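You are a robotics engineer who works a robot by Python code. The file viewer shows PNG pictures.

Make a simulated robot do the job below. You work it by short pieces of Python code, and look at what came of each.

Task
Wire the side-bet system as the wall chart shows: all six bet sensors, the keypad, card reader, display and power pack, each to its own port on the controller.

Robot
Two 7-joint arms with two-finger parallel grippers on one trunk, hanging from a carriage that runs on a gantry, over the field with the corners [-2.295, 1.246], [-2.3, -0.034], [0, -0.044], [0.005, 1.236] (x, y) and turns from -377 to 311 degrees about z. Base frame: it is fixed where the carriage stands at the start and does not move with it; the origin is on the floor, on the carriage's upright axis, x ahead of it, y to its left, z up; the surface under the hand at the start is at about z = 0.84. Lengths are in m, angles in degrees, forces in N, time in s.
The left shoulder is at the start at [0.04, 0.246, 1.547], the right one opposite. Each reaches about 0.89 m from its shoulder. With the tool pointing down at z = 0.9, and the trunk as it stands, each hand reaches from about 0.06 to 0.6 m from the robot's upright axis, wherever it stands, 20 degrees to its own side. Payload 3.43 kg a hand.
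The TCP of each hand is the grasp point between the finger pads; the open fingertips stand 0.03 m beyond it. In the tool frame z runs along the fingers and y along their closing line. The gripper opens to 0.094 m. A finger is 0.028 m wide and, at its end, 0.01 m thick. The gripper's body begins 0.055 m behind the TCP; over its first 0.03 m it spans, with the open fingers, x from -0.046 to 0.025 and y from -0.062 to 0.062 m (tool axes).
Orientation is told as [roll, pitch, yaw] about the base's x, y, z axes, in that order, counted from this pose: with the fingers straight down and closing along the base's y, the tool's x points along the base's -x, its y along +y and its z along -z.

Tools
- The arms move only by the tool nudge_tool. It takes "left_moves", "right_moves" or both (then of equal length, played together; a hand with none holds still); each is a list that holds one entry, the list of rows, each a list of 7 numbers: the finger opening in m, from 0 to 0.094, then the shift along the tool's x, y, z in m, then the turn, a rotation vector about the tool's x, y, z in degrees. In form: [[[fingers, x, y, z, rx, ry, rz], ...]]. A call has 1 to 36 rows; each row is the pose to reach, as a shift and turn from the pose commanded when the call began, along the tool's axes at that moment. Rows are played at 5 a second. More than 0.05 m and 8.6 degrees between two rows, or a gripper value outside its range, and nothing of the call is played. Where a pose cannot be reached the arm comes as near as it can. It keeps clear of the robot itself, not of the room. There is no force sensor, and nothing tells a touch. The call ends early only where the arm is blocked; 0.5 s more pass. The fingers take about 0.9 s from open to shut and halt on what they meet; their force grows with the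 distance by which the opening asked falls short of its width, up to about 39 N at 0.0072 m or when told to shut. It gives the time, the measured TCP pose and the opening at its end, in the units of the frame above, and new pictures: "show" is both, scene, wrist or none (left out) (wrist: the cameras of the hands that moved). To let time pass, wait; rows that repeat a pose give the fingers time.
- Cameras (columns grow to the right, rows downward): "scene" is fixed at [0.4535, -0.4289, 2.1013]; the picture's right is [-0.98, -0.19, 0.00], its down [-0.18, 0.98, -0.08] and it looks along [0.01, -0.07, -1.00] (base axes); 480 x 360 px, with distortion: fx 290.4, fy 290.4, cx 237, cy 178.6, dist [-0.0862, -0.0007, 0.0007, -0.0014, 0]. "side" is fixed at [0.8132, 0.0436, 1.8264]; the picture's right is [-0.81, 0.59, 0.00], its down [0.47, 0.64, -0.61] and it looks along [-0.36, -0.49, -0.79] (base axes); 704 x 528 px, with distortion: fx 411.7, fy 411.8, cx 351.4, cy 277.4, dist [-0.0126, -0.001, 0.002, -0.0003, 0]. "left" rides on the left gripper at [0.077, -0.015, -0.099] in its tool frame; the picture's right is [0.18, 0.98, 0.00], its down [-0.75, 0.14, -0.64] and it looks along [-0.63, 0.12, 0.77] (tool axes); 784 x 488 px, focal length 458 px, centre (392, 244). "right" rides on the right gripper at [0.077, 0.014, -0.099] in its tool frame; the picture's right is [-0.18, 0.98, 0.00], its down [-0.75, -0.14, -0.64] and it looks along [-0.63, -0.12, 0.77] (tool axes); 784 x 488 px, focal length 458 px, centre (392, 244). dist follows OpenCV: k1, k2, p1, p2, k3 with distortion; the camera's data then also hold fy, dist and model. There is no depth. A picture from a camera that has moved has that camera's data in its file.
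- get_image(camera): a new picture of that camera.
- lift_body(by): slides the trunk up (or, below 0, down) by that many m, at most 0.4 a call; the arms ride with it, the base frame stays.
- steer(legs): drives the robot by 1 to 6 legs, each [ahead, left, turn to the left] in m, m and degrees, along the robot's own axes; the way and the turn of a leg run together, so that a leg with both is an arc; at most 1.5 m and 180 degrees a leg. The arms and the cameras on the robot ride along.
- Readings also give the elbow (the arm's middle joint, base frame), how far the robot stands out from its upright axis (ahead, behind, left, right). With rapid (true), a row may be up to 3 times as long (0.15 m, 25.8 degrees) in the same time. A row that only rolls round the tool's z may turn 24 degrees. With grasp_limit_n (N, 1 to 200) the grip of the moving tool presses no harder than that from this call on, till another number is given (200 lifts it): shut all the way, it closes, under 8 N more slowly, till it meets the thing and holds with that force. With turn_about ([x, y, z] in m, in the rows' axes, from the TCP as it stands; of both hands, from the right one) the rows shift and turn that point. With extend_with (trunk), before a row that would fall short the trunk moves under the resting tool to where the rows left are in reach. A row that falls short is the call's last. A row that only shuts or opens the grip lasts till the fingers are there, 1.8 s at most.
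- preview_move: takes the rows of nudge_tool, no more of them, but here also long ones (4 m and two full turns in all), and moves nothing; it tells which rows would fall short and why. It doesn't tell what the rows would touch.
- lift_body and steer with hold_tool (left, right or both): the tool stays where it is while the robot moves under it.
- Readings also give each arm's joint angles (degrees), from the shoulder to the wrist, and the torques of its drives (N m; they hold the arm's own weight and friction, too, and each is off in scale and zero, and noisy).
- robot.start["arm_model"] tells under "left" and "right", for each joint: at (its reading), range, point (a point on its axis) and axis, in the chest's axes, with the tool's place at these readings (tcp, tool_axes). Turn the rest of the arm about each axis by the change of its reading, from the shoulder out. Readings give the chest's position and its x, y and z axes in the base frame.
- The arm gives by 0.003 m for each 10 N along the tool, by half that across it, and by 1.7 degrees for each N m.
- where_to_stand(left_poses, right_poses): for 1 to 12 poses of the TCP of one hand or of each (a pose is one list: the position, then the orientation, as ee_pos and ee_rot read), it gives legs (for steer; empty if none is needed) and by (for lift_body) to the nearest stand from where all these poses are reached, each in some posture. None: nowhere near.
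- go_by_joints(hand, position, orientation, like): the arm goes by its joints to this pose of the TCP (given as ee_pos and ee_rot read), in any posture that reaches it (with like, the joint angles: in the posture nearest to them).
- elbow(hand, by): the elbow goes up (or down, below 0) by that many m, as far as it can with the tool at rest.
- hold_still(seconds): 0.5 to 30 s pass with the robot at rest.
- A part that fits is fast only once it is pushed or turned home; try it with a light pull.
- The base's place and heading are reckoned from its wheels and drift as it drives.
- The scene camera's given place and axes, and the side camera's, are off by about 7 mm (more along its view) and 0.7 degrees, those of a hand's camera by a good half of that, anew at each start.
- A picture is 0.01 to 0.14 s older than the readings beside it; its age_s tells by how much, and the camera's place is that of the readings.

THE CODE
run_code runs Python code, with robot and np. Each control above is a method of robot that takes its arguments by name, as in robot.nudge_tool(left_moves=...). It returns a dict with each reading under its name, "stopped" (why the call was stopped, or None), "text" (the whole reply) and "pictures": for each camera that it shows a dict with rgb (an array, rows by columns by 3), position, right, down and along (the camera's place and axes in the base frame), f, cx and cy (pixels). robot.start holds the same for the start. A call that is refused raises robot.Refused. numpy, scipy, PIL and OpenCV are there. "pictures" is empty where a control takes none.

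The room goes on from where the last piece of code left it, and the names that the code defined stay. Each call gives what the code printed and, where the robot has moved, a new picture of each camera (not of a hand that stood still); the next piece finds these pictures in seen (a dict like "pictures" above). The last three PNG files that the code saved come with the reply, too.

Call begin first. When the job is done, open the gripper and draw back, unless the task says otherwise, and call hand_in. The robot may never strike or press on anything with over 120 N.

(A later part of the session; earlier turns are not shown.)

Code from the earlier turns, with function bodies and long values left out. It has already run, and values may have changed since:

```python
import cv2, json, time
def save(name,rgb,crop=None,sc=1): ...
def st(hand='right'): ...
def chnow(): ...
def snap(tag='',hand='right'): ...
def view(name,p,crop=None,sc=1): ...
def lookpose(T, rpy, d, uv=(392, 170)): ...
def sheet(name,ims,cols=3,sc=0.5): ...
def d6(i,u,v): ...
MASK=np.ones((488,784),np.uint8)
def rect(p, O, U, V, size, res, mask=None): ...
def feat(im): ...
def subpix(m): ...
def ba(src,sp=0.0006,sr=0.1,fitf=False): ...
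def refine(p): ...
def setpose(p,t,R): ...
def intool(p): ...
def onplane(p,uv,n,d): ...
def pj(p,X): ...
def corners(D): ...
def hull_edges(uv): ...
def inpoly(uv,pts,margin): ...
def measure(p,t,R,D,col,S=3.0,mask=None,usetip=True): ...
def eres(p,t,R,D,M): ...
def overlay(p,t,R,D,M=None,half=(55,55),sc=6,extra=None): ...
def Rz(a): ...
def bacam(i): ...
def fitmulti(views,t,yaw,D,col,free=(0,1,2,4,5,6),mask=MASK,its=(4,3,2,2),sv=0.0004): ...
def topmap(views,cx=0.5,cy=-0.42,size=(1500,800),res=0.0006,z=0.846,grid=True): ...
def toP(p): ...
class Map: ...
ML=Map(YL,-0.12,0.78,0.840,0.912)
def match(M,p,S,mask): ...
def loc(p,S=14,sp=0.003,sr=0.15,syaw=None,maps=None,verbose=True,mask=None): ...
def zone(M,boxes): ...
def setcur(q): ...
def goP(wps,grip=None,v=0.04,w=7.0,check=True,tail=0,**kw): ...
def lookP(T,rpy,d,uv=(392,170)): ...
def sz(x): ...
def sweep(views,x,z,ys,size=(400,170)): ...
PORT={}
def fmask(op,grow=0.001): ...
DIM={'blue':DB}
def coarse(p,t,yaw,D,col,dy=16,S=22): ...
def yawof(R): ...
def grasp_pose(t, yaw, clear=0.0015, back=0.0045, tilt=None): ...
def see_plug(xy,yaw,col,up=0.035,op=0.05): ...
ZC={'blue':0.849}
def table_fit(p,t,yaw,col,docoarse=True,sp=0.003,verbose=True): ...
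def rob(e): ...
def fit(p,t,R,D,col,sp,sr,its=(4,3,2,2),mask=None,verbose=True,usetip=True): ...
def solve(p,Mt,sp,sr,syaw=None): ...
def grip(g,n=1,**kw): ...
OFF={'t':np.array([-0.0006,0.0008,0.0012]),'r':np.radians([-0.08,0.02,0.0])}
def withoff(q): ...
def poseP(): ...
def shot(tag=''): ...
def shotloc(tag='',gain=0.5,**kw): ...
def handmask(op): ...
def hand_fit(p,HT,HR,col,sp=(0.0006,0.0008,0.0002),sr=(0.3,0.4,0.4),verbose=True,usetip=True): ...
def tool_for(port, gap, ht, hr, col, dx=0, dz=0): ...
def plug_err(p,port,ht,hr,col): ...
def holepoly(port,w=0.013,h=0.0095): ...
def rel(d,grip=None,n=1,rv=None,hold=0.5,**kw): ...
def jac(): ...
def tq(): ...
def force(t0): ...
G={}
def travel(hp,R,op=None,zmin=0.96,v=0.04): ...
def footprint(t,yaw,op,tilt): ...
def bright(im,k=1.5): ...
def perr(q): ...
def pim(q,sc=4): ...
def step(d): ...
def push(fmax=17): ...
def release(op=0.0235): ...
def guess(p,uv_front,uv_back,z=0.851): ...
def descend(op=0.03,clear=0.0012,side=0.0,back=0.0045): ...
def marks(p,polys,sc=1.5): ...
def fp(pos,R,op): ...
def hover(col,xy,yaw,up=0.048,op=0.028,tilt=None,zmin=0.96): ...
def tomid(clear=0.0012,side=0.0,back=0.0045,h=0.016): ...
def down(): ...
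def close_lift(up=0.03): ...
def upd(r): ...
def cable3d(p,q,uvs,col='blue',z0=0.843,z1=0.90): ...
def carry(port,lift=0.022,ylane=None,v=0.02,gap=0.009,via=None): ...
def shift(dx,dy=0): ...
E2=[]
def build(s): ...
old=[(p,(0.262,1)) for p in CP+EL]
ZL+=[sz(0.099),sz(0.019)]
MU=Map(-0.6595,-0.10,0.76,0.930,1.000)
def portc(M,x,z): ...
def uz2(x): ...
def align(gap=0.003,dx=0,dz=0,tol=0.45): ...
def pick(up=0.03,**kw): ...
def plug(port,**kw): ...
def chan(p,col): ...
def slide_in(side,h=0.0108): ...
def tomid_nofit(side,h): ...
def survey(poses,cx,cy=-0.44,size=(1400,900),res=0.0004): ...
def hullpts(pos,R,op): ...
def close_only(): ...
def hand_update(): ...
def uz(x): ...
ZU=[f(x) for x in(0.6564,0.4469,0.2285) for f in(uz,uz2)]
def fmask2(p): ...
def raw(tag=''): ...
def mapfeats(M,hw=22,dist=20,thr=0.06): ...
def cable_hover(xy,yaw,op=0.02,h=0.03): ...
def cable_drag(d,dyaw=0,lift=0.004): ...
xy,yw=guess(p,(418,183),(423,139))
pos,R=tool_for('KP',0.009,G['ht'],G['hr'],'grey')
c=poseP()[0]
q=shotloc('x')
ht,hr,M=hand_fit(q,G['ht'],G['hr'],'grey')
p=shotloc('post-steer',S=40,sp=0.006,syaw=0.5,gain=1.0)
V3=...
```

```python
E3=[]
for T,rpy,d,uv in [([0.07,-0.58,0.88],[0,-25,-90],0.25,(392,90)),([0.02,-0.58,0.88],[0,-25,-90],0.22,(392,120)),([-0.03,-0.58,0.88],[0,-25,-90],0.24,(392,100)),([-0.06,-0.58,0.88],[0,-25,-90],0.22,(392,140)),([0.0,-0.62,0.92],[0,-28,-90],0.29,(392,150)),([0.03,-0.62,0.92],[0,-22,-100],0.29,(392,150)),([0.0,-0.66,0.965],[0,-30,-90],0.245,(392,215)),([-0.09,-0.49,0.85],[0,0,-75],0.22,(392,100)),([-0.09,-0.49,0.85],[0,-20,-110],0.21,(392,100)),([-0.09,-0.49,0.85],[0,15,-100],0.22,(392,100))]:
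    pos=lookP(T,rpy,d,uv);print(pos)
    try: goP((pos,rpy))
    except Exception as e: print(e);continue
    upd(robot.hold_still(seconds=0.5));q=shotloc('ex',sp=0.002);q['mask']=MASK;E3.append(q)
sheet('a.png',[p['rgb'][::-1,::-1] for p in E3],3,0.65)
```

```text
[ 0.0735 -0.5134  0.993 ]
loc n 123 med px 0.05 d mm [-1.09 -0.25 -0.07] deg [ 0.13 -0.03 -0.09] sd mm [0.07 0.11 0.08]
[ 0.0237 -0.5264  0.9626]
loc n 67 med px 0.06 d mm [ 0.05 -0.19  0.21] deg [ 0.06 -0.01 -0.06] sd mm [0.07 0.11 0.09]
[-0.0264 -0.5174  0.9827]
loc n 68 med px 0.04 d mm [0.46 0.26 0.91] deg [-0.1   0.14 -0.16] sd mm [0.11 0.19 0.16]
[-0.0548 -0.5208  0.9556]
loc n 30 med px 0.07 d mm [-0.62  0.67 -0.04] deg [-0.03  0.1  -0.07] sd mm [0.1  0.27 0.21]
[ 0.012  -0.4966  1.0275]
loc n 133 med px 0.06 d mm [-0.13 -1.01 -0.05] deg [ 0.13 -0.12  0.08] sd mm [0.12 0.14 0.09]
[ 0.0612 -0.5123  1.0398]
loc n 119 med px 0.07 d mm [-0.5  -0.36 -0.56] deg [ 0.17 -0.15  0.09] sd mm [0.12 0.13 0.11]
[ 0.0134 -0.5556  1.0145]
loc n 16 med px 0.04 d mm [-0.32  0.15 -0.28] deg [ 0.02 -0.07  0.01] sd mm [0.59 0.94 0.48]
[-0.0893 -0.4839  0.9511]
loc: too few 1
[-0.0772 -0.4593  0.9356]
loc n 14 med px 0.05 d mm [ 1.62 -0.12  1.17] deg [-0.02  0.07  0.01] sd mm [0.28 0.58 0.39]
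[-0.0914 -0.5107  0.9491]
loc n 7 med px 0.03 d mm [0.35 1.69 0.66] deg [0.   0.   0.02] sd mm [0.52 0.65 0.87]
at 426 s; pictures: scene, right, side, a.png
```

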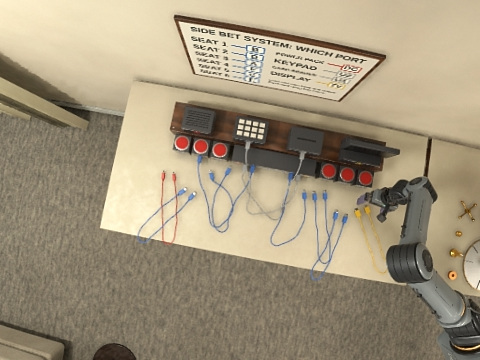

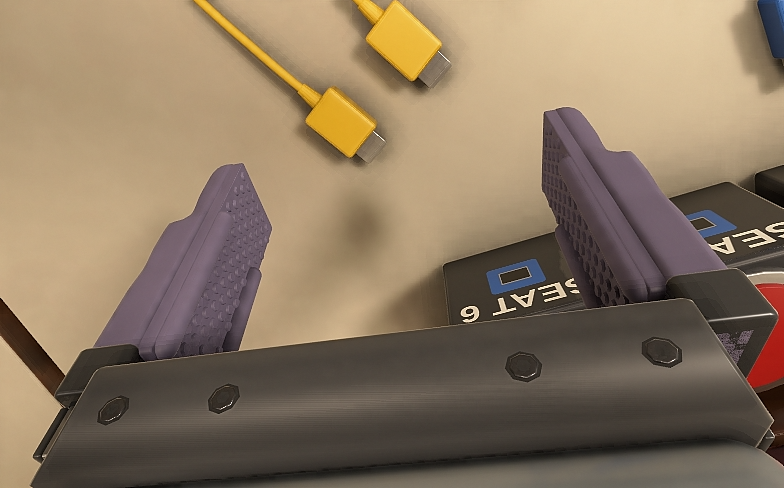

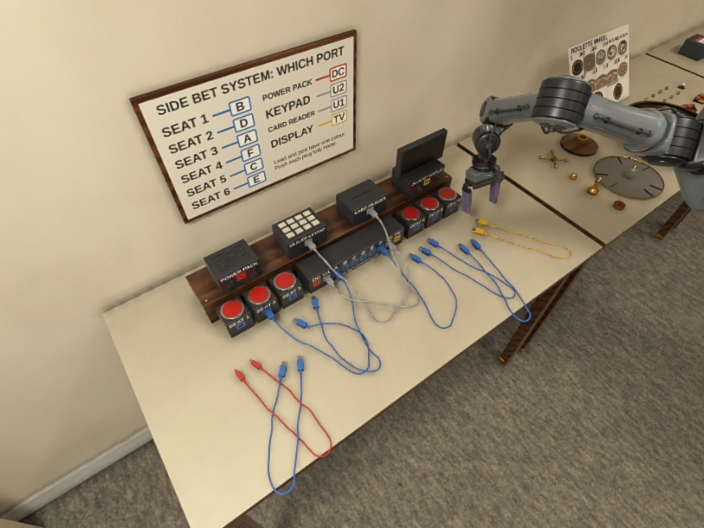

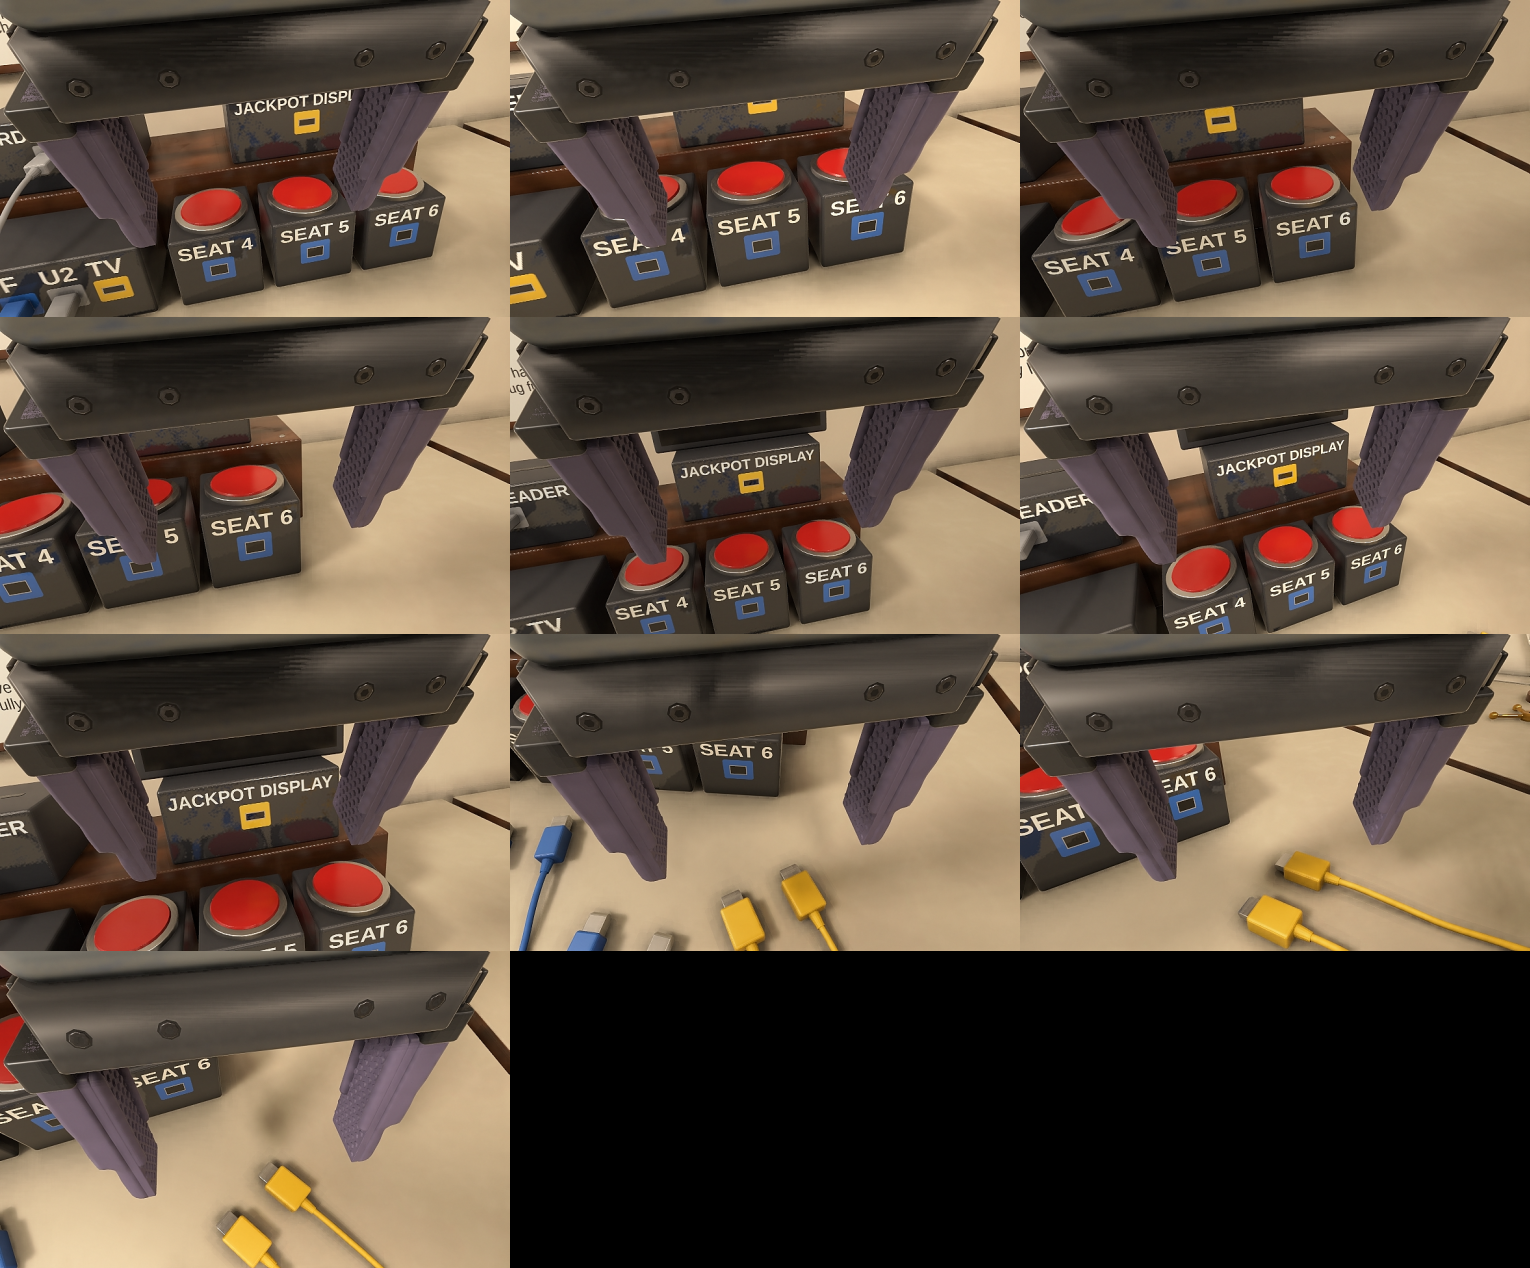

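```python
ML.vw=old+[(E2[i],(0.06,0.36)) for i in(4,5)]+[(E2[i],(0.06,0.36)) for i in(6,7)]+[(E3[i],(-0.2,0.14)) for i in(0,1,2)];ML.build();ZL+=[sz(-0.06)];zone(ML,ZL);mapfeats(ML)
for i in range(10):
    l=loc(E3[i],sp=0.001,sr=0.1)
    if l is not None: E3[i]=l
ML.vw=old+[(E2[i],(0.06,0.36)) for i in(4,5,6,7)]+[(E3[i],(-0.2,0.14)) for i in(0,1,2,3)];ML.build();mapfeats(ML,hw=20,dist=17)
ys=np.arange(-0.663,-0.656,0.00025);o=sweep([E3[i] for i in(0,1,2,4,5,6)],0.01,0.972,ys,(480,130));k=np.argmax(o);print(ys[k],o[max(k-2,0):k+3])
MU.vw+=[(E3[i],(-0.2,0.12)) for i in(4,5,6)];MU.vw=[(p,(max(a,0.12),b)) if p['tag']!='ex' or not any(p is e for e in E3) else (p,(a,b)) for p,(a,b) in MU.vw];MU.build()
yy=(MU.im[...,0].astype(int)-MU.im[...,2]>120)&(MU.im[...,1]>130);yy[:,:2600]=0;vv,uu=np.nonzero(yy);X=MU.X(np.median(uu),np.median(vv));print(X)
PORT['DP'],w_=portc(MU,X[0],X[2]);print(PORT['DP'],w_)
for n,x in(('S4',0.0995),('S5',0.02),('S6',-0.06)): PORT[n],w_=portc(ML,x,0.8766);print(n,PORT[n],w_)
x=PORT['DP'][0];ZU+=[(x-0.066,x+0.066,0.972,0.988),uz2(x)];zone(MU,ZU);mapfeats(MU,hw=18,dist=13);print(len(MU.pts),len(ML.pts))
ims=[]
for M_,ns in((ML,('TV','S4','S5','S6')),(MU,('DP',))):
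    im=M_.im.copy()
    for n in ns:
        u,v=M_.uv(PORT[n]);cv2.drawMarker(im,(int(round(u)),int(round(v))),(0,255,0),cv2.MARKER_CROSS,20,1)
    ims.append(im[:,2250:3440])
save('a.png',np.vstack(ims),sc=1.3)
DY=np.array([0.028,0.021,0.011,0.0015,0.008,0.014,0.0045]);vs=[E3[7],E3[8],E3[9],V3[3]]
t,yaw=coarse(E3[9],np.array([-0.111,-0.504,0.8475]),-60,DY,'yellow');print(t,yaw)
t,yaw,DY,dv,Ms=fitmulti(vs,t,yaw,DY,'yellow',sv=0.0004,its=(4,4,3,2,2))
sheet('b.png',[overlay(p,t+dv[i],Rz(yaw),DY,Ms[i],sc=6) for i,p in enumerate(vs)],2,1)
```

```text
loc n 175 med px 0.05 d mm [ 0.09  0.23 -0.06] deg [-0.1   0.02 -0.03] sd mm [0.04 0.07 0.05]
loc n 85 med px 0.03 d mm [0.04 0.02 0.07] deg [ 0.03  0.02 -0.03] sd mm [0.04 0.08 0.06]
loc n 114 med px 0.04 d mm [-0.08 -0.07 -0.15] deg [-0.04 -0.03  0.04] sd mm [0.06 0.1  0.07]
loc n 68 med px 0.06 d mm [-0.04 -0.18 -0.07] deg [ 0.04 -0.03  0.03] sd mm [0.07 0.11 0.09]
loc n 179 med px 0.07 d mm [0.14 0.14 0.13] deg [-0.01  0.05 -0.03] sd mm [0.07 0.08 0.05]
loc n 164 med px 0.10 d mm [0.23 0.14 0.03] deg [-0.05  0.07 -0.05] sd mm [0.07 0.1  0.09]
loc n 45 med px 0.06 d mm [ 0.41 -0.21  0.47] deg [ 0.08  0.15 -0.06] sd mm [0.13 0.13 0.12]
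loc n 32 med px 0.08 d mm [0.33 1.25 1.19] deg [-0.1   0.08  0.04] sd mm [0.17 0.28 0.23]
loc n 44 med px 0.07 d mm [-0.01  0.51  0.28] deg [ 0.    0.04 -0.05] sd mm [0.2  0.12 0.19]
loc n 31 med px 0.09 d mm [-0.55  0.39  0.79] deg [-0.18  0.1   0.14] sd mm [0.12 0.13 0.16]
-0.6592500000000004 [0.9565 0.9634 0.9666 0.9658 0.9611]
[-0.0001 -0.6595  0.9614]
[-0.0001 -0.6595  0.9611] [25.0749 22.0612]
S4 [ 0.0994 -0.58    0.8766] [24.8138 21.8412]
S5 [ 0.0199 -0.58    0.8766] [24.8329 21.8403]
S6 [-0.0598 -0.58    0.8766] [24.9564 21.8845]
597 639
[-0.1095 -0.5014  0.8475] -60
t [-0.1092 -0.5014  0.8477] yaw -59.89 D [27.5392 20.5    11.3778  1.5     9.2796 14.6465  1.3573] n [134, 115, 128, 79] mad 0.06240149578544729
at 426 s; pictures: a.png, b.png
```

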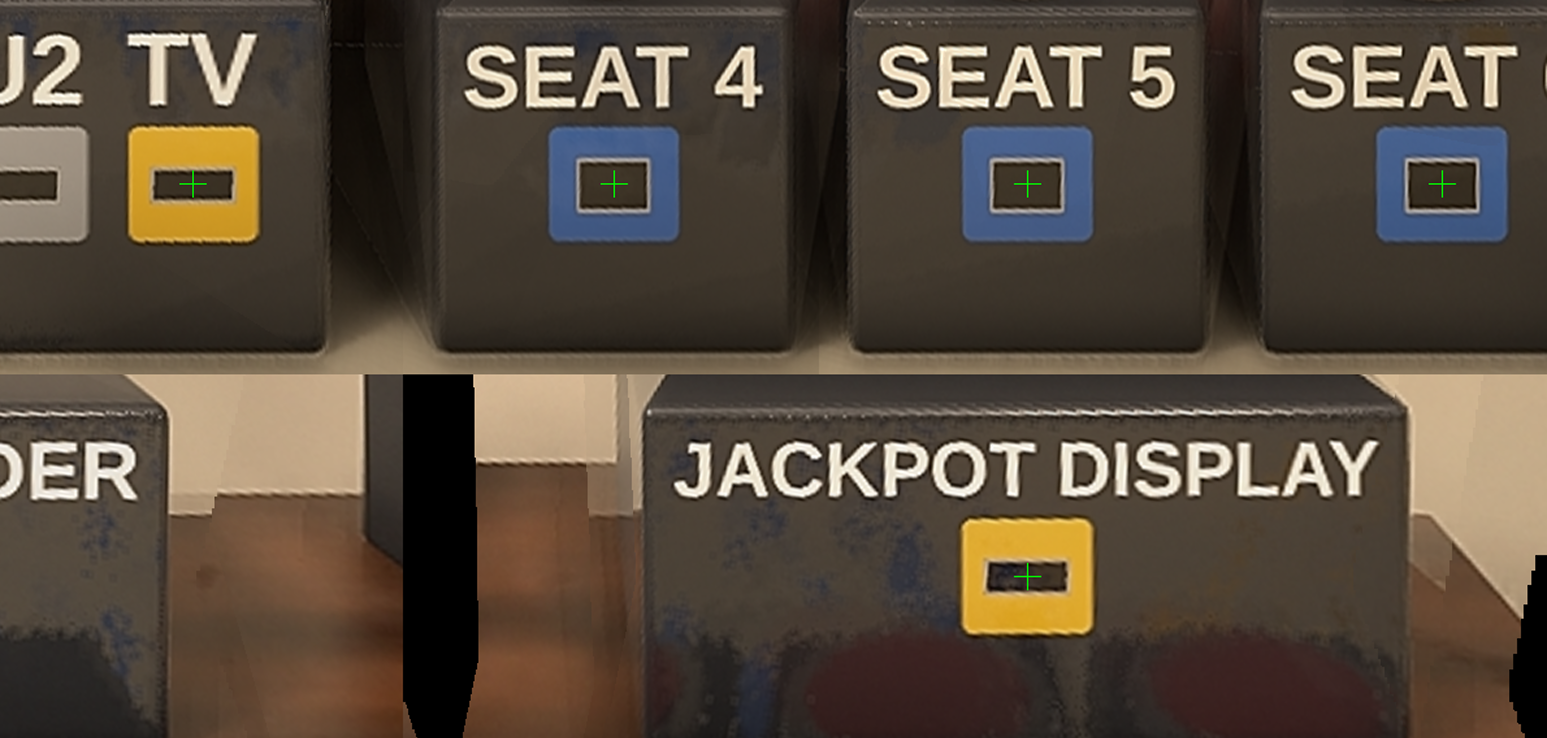

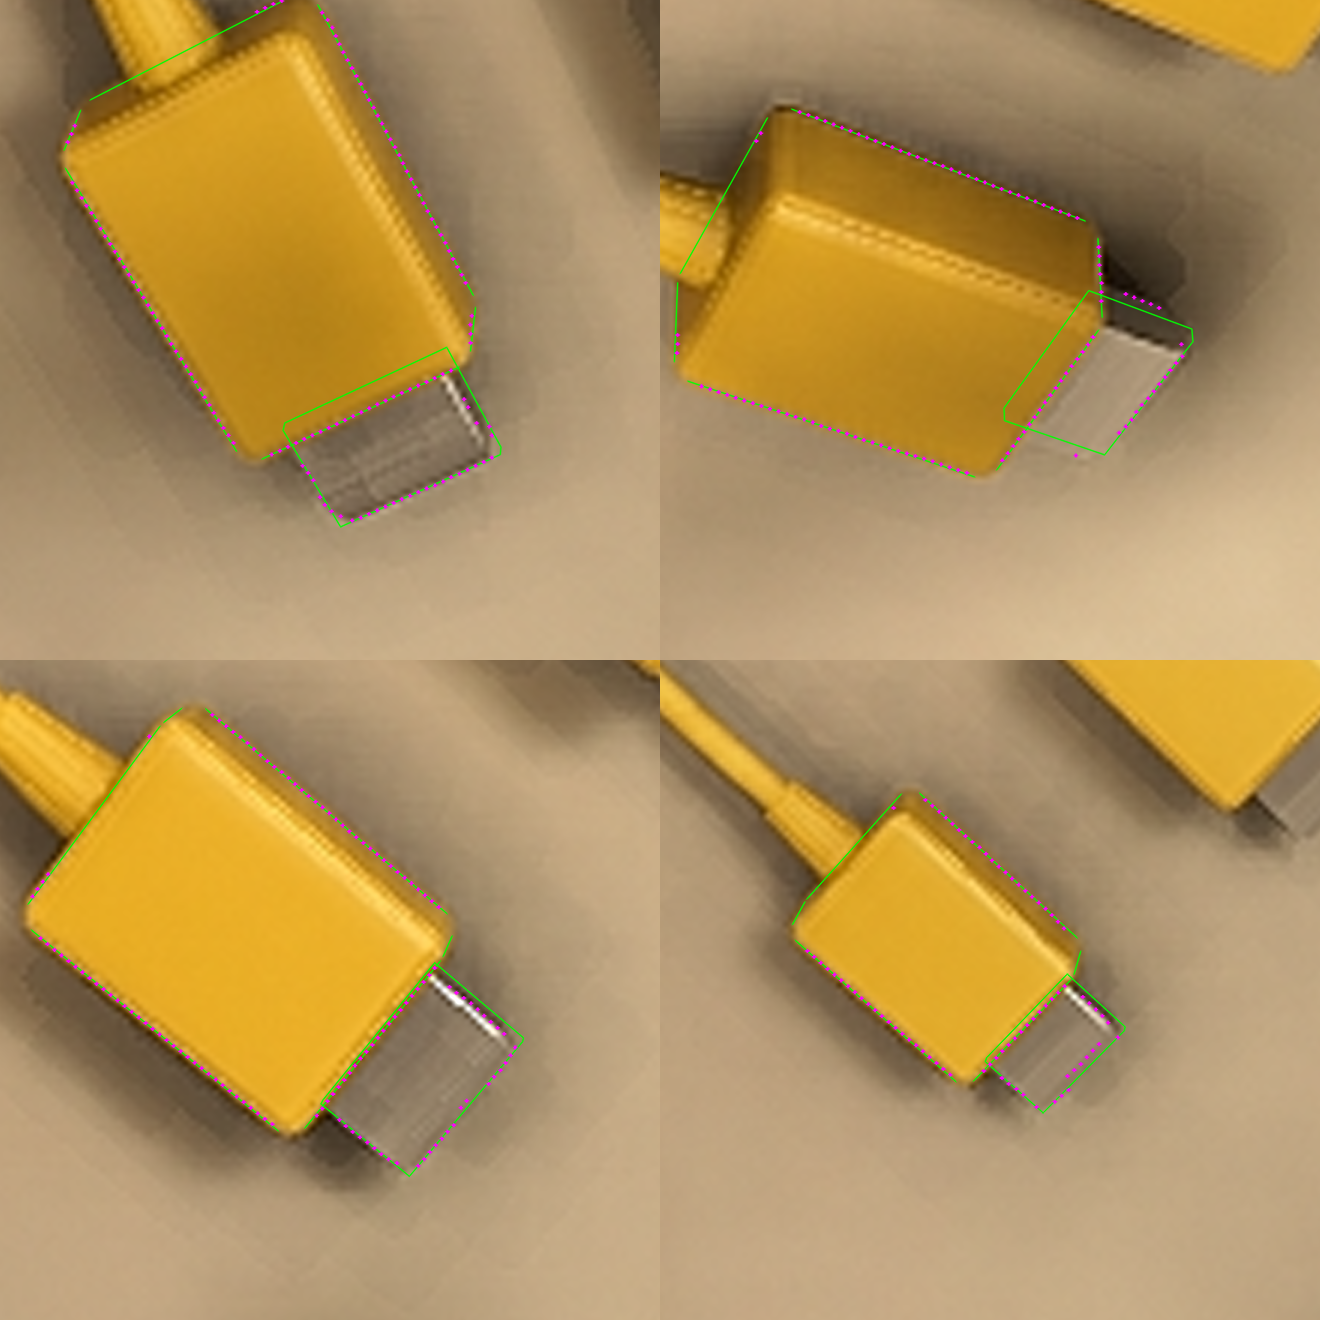

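```python
DY[5:]=[0.014,0.0045];DY[4]=0.0085
t,yaw,DY,dv,Ms=fitmulti(vs,t,yaw,DY,'yellow',free=(0,1,2,4),sv=0.0004,its=(2,2));DIM['yellow']=DY;ZC['yellow']=0.8477
goP([([-0.05,-0.47,1.04],None),([0.03,-0.47,1.04],[0,-20,-90])]);shift(0.13);p=shotloc('post-steer',S=40,sp=0.006,syaw=0.5,gain=1.0)
hover('blue',(0.1275,-0.5165),-77,op=0.027,zmin=1.0)
```

```text
t [-0.1092 -0.5014  0.8476] yaw -59.76 D [27.5633 20.5083 11.397   1.5     8.6551 14.      4.5   ] n [128, 118, 128, 80] mad 0.06510153438966082
right t 430.1 pos [0.1559, -0.4722, 1.0396] rot [0.5, -19.8, -90.3] open 0.0939 q [115.3, 17.0, 94.0, 121.8, 47.8, 9.3, -105.2] base [-0.354, -0.032, 39.8] chest [-0.3527, -0.0311, 1.2565]
loc n 466 med px 0.11 d mm [-1.56 -1.24 -1.38] deg [ 0.09 -0.03  0.13] sd mm [0.03 0.04 0.04]
loc n 104 med px 0.08 d mm [0.65 1.04 2.29] deg [ 0.05 -0.07  0.05] sd mm [0.05 0.04 0.08]
fit n 142 mad 0.10 d mm [ 0.54  0.67 -0.  ] deg [-0.   0.   2.5]
plug [ 0.127  -0.5154  0.849 ] -74.5
at 433 s; pictures: scene, right, left, side, a.png
```

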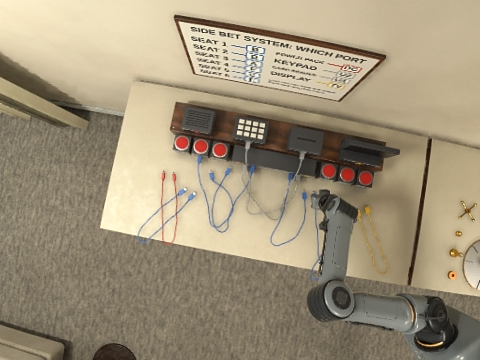

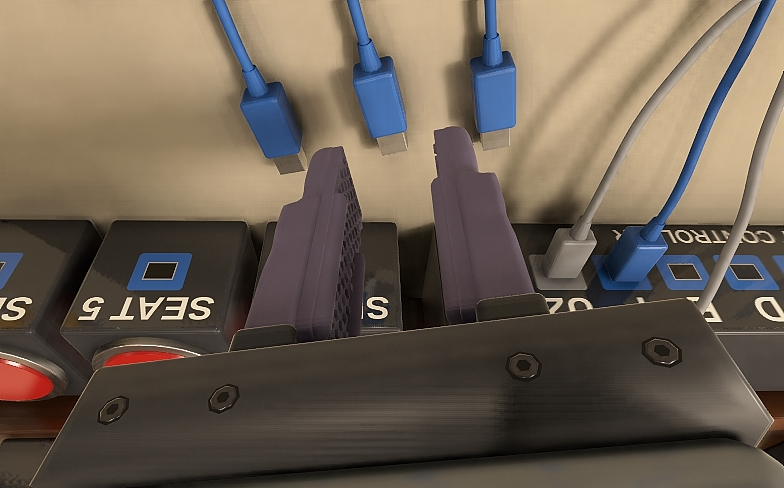

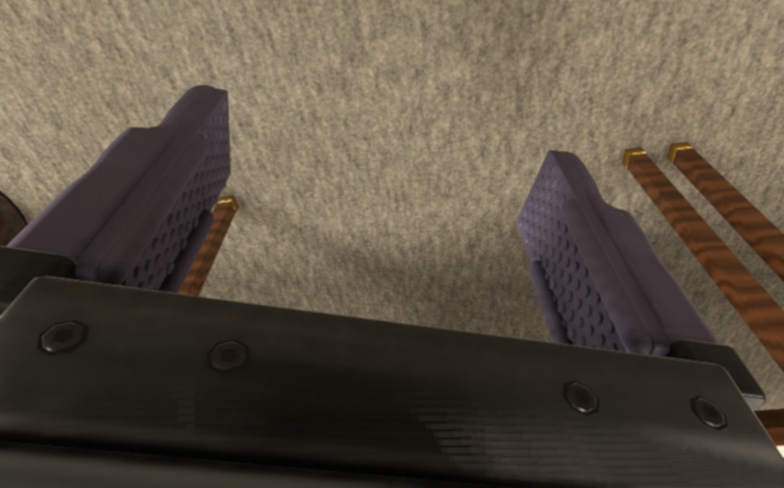

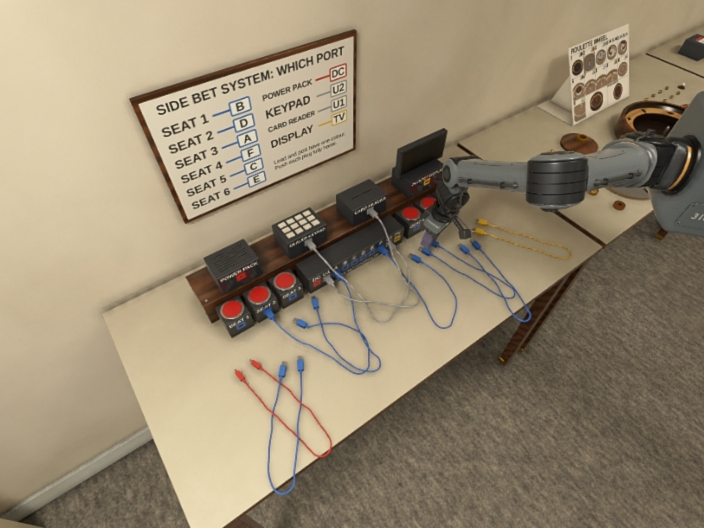

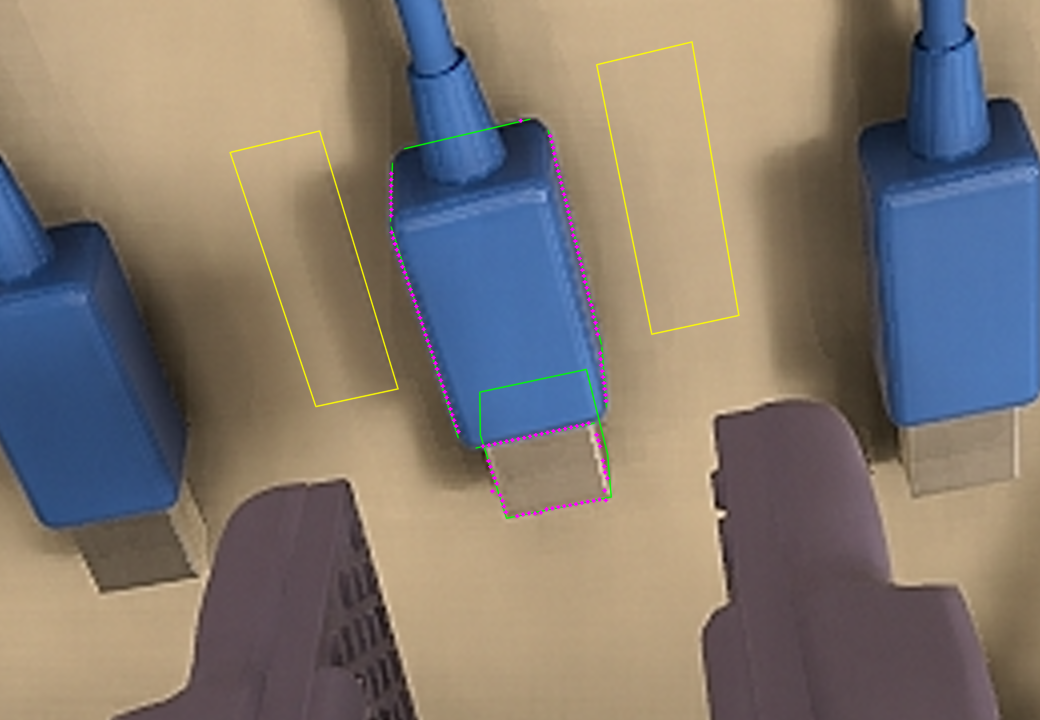

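```python
tomid();down();close_only();rel([0,0.003,0.03],n=3);hand_update()
def lane(port,y=-0.45,z=0.955,v=0.015):
    G['port']=port;pos,R=tool_for(port,0.009,G['ht'],G['hr'],G['col']);c=poseP()[0]
    goP([([c[0],max(c[1],y-0.02),z],None),([c[0]+np.sign(pos[0]-c[0])*0.03,y,z],R),([pos[0],y,z],R)],v=v,w=5);upd(robot.hold_still(seconds=0.5));return shotloc('lane')
q=lane('C')
```

```text
fit n 149 mad 0.14 d mm [-0.1   0.37 -0.  ] deg [-0.  -0.   0.2]
plug moved [ 0.3  0.2 -0. ] 0.2
fit n 151 mad 0.13 d mm [-0.01 -0.14 -0.  ] deg [-0. -0.  0.]
correcting [1.5 0.1 0.1]
fit n 154 mad 0.14 d mm [ 0.03 -0.32 -0.  ] deg [-0.  -0.   0.1]
down: off by mm [-0.5  -0.27 -0.28] plug moved [-0.4 -0.1 -0. ] 0.1 True
opening 0.0147
loc n 55 med px 0.07 d mm [ 0.64  0.32 -0.16] deg [-0.01  0.09 -0.06] sd mm [0.11 0.06 0.11]
fit n 52 mad 0.15 d mm [-0.09  0.32 -0.07] deg [ 0.   0.  -0.2]
in hand [-0.0182 -0.0003  0.0268] pitch 9.47
loc n 157 med px 0.06 d mm [-1.98 -1.13 -0.19] deg [-0.13 -0.09  0.16] sd mm [0.05 0.07 0.13]
at 446 s; pictures: scene, right, side, a.png
```

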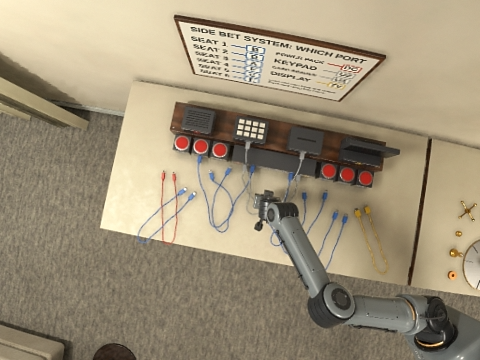

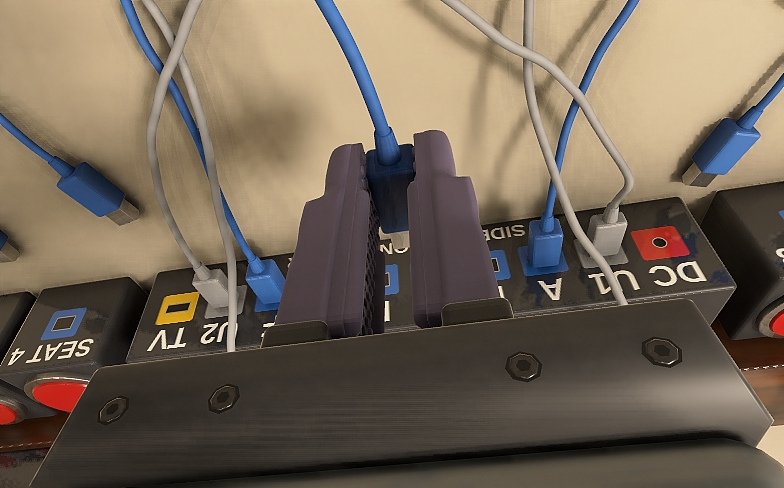

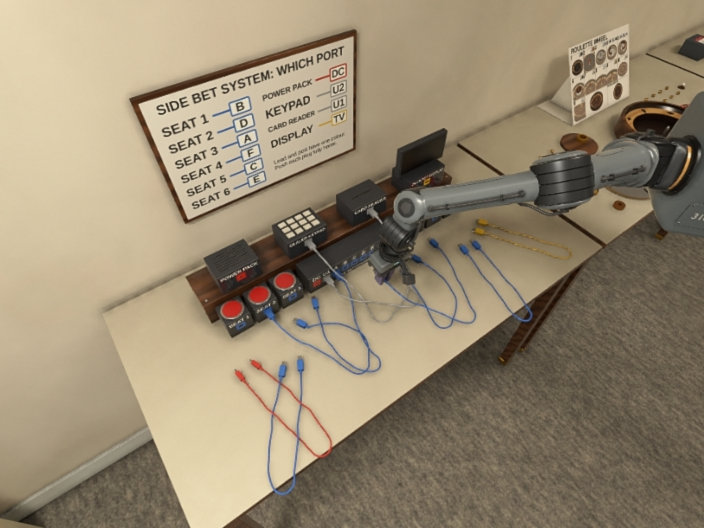

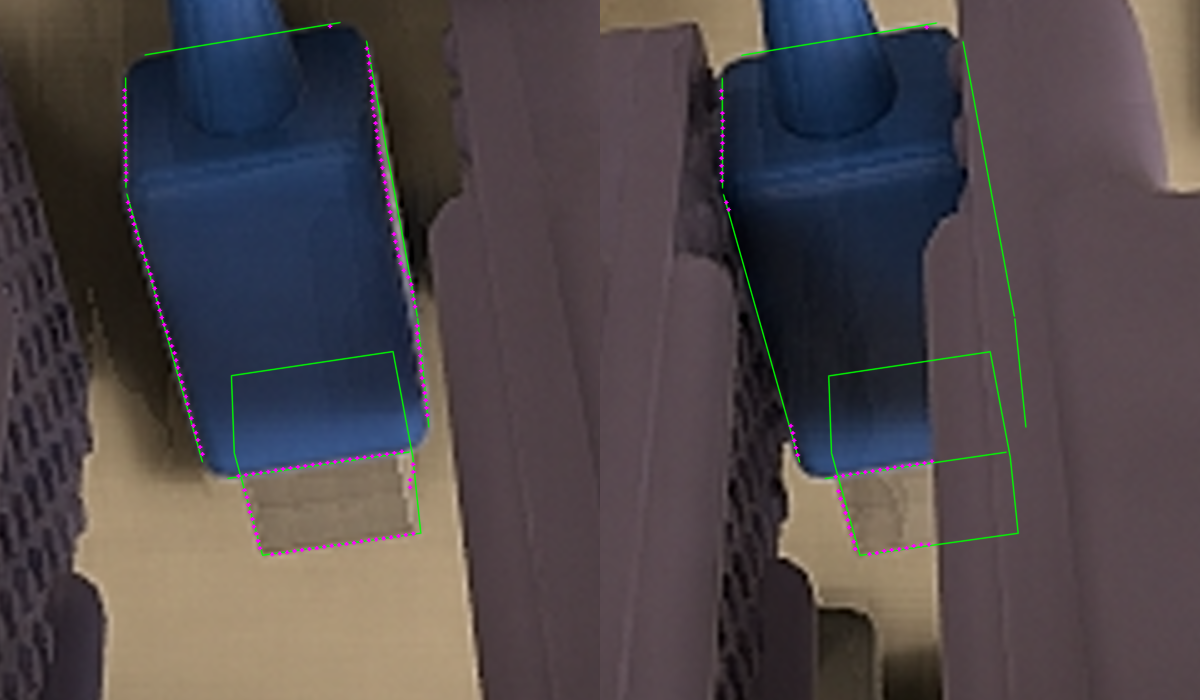

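```python
def dock(port,lift=0.02,gap=0.009):
    G['port']=port;pos,R=tool_for(port,gap,G['ht'],G['hr'],G['col'])
    goP([(pos+[0,0.008,lift],R)],v=0.012);upd(robot.hold_still(seconds=0.5));q=shotloc('over',verbose=False);G['pover']=q;print('over',np.round(perr(q)[0],1),q['located'])
    goP([(pos+[0,0,lift*0.6],R),(pos,R)],v=0.007);upd(robot.hold_still(seconds=0.5))
    align();ok=push();print('home:',ok);return ok
ok=dock('C')
```

```text
over [-0.5 19.7 20.9] True
loc n 124 med px 0.08 d mm [-0.77  0.68  0.17] deg [ 0.02 -0.01  0.1 ] sd mm [0.02 0.02 0.03]
align [1.25 8.61 0.02] [0.25 0.38 0.16] True
align [-0.32  3.83 -0.01] [0.24 0.37 0.17] True
fit n 29 mad 0.14 d mm [ 0.21 -0.17  0.01] deg [ 0.   0.  -0.3]
cmd [-0.1  0.8 -0. ] seen [-0.28  0.41 -0.19] [0.26 0.37 0.18] F [ 0.9 -1.8 -3.9] 
cmd [-0.1 -2.2 -0. ] seen [ 0.18 -1.51  0.28] [0.38 0.34 0.2 ] F [-0.1 -2.3 -0.7] 
cmd [-0.1 -5.2 -0. ] seen [ 0.09 -3.53  0.29] [0.47 0.22 0.33] F [-1.3 -2.6 -0.1] 
cmd [-0.1 -8.2 -0. ] seen [ 0.34 -5.52  0.25] [0.48 0.34 0.26] F [ 0.5 -5.4 -3.7] 
cmd [ -0.1 -11.2  -0. ] seen [ 0.58 -6.71  0.23] [0.69 0.45 0.23] F [ 2.1 -9.1 -5.7] 
cmd [ -0.1 -14.2  -0. ] seen [  0.44 -10.6    0.19] [0.78 0.29 0.36] F [-0.1 -7.3 -2.5] 
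cmd [ -0.1 -17.2  -0. ] seen [  0.51 -11.01   0.14] [0.84 0.39 0.27] F [  2.1 -11.2  -6.1] 
cmd [ -0.1 -20.2  -0. ] seen [  0.54 -11.07   0.12] [1.19 0.49 0.25] F [  4.  -15.6  -5.8] 
home: True
at 461 s; pictures: scene, right, side, b.png
```

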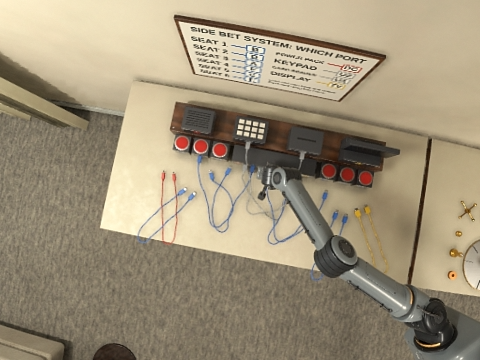

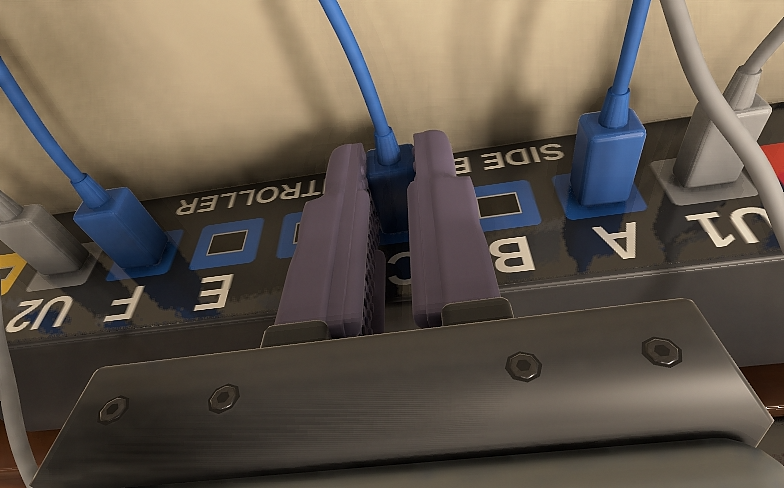

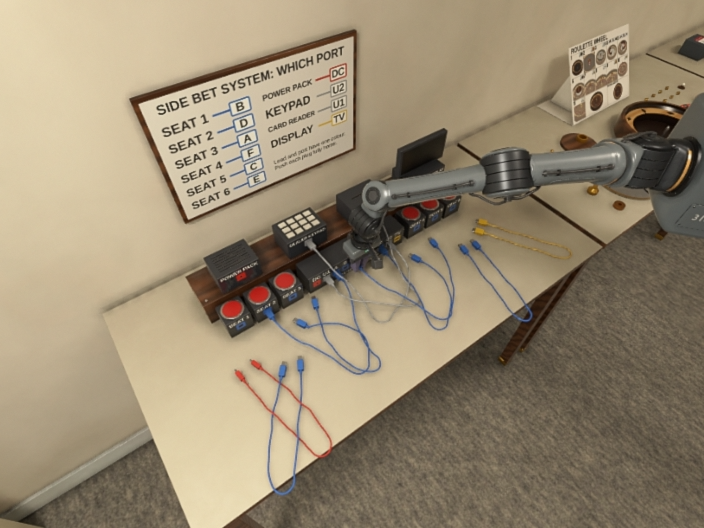

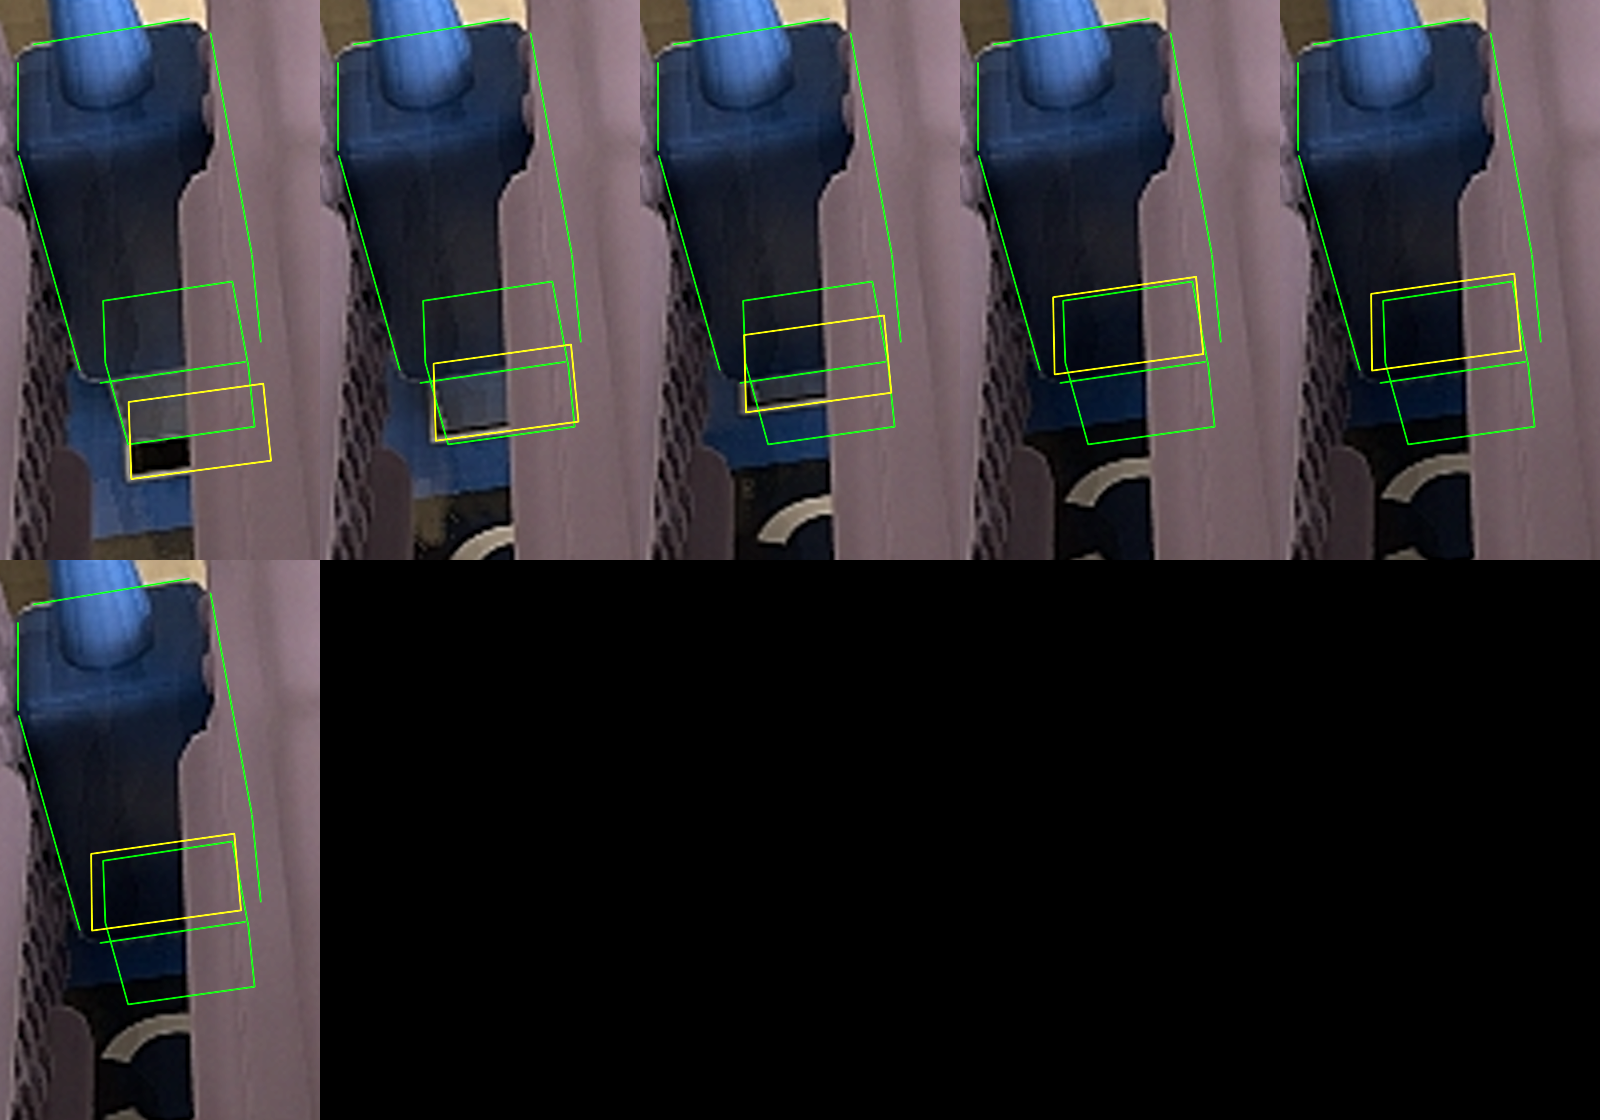

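```python
print(release())
c=poseP()[0];goP([([c[0],c[1]+0.02,1.0],None),([c[0]-0.03,-0.47,1.0],None)])
hover('blue',(0.0195,-0.4535),-90,op=0.028,zmin=1.0,up=0.04)
```

```text
cmd [-0.1 -8.8 -0. ] seen [  0.51 -11.04   0.23] [0.31 0.21 0.22] F [-2.2  0.   0.5] 
cmd [ -0.1 -10.8  -0. ] seen [  0.51 -11.04   0.22] [0.32 0.29 0.23] F [-1.7 -1.7 -0. ] 
loc n 181 med px 0.07 d mm [-0.01  0.71 -0.81] deg [ 0.03 -0.03  0.08] sd mm [0.02 0.02 0.02]
True
loc n 16 med px 0.08 d mm [ 1.88 -0.76  0.52] deg [-0.08  0.05  0.02] sd mm [0.46 0.67 0.41]
fit n 142 mad 0.10 d mm [0.29 0.68 0.  ] deg [-0.  0.  1.]
plug [ 0.0179 -0.4519  0.849 ] -101.0
at 472 s; pictures: scene, right, side, c.png, a.png
```

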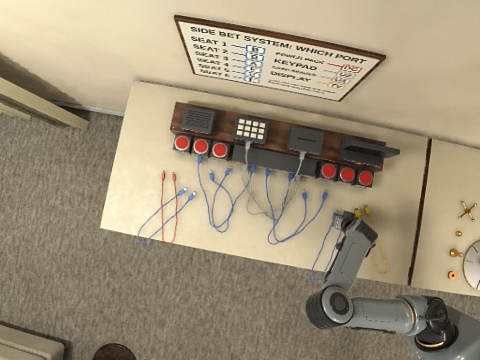

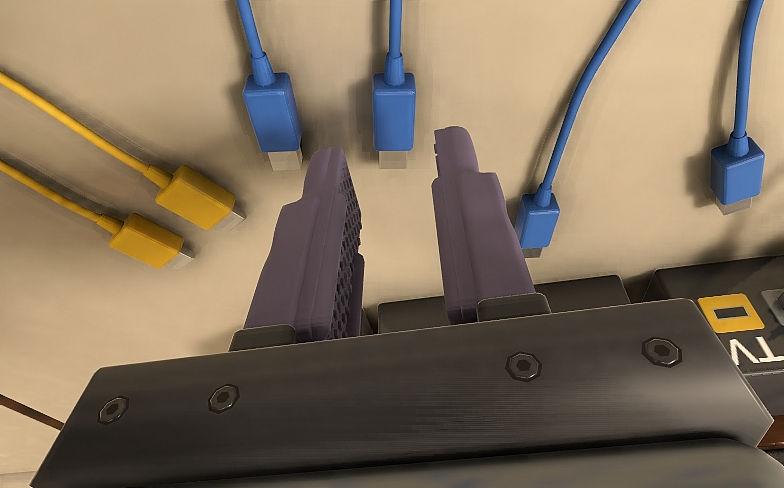

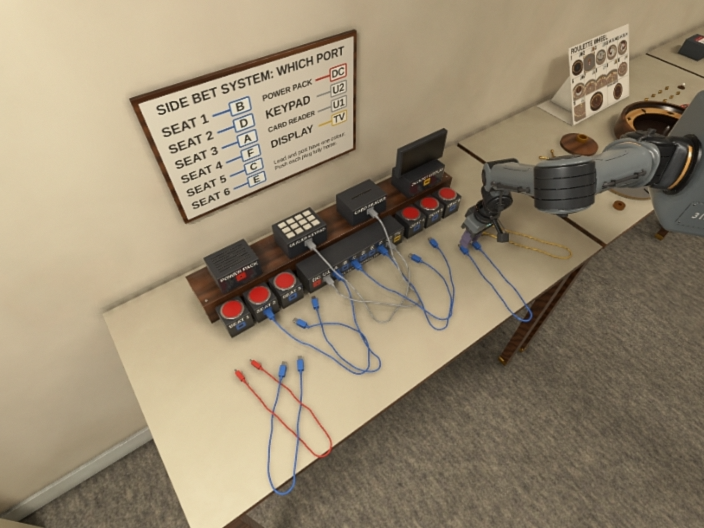

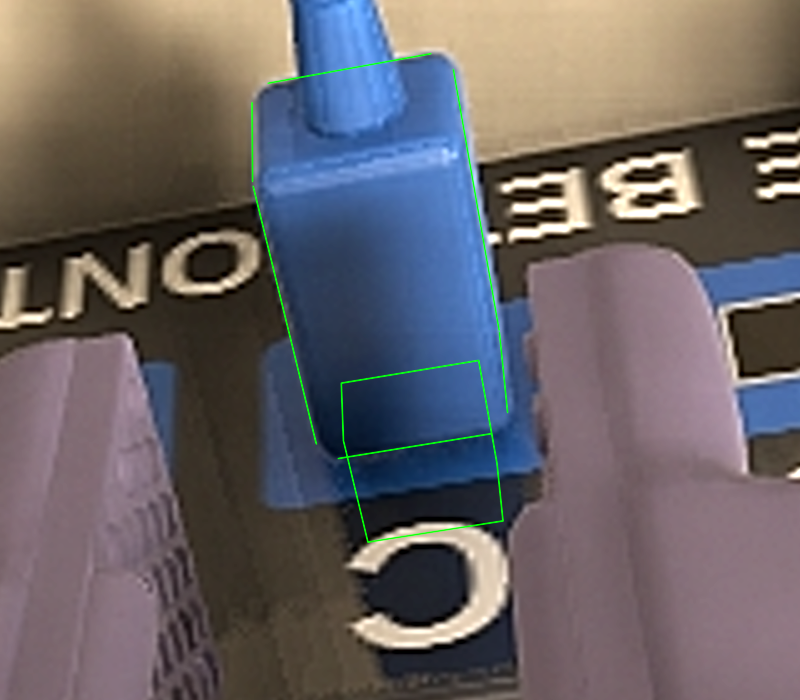

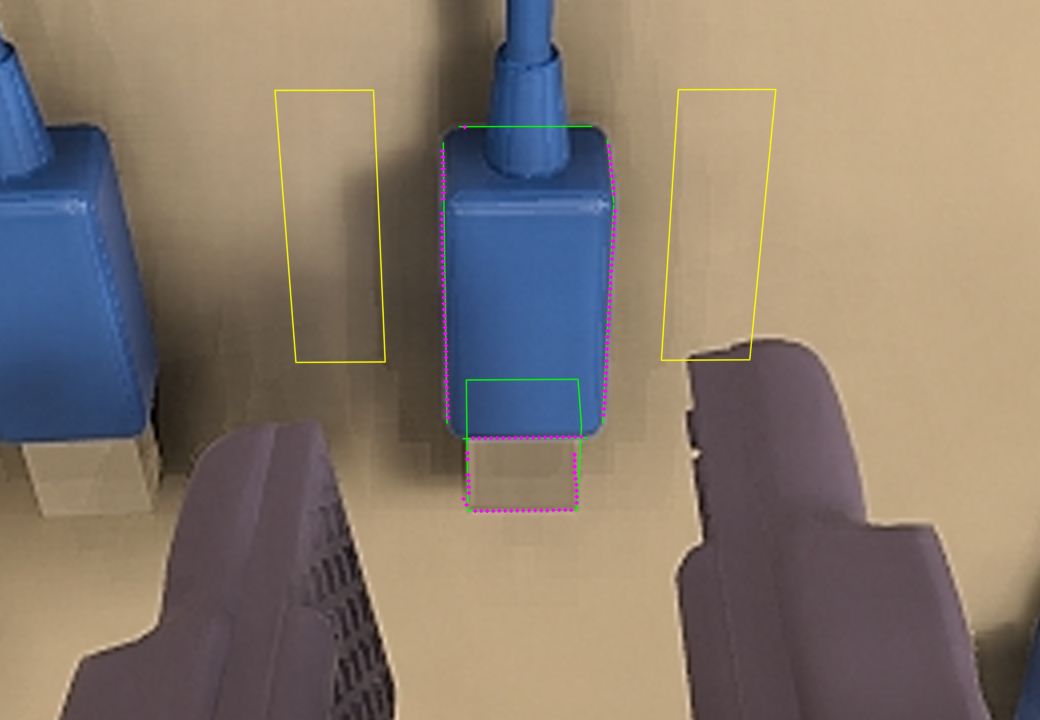

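```python
tomid();down();close_only();rel([0,0.0,0.03],n=3);hand_update();q=lane('E')
```

```text
fit n 155 mad 0.28 d mm [-0.54 -1.28 -0.  ] deg [-0.   0.  -0.3]
plug moved [-1.2  0.8 -0. ] -0.3
fit n 135 mad 0.20 d mm [ 1.04  0.28 -0.  ] deg [-0. -0. -0.]
correcting [-0.8  1.3 -1.2]
fit n 132 mad 0.31 d mm [-1.55 -1.35 -0.  ] deg [-0.   0.  -0.3]
down: off by mm [ 0.08 -0.09 -0.48] plug moved [-0.9  0.7  0. ] -0.4 False
opening 0.0148
loc: too few 0
fit n 51 mad 0.19 d mm [ 0.08  0.42 -0.06] deg [ 0.  -0.  -0.2]
in hand [-0.0182 -0.0002  0.0268] pitch 10.09
loc n 190 med px 0.07 d mm [ 0.46 -0.55  0.21] deg [-0.01  0.07 -0.04] sd mm [0.05 0.06 0.1 ]
at 485 s; pictures: scene, right, side, a.png
```

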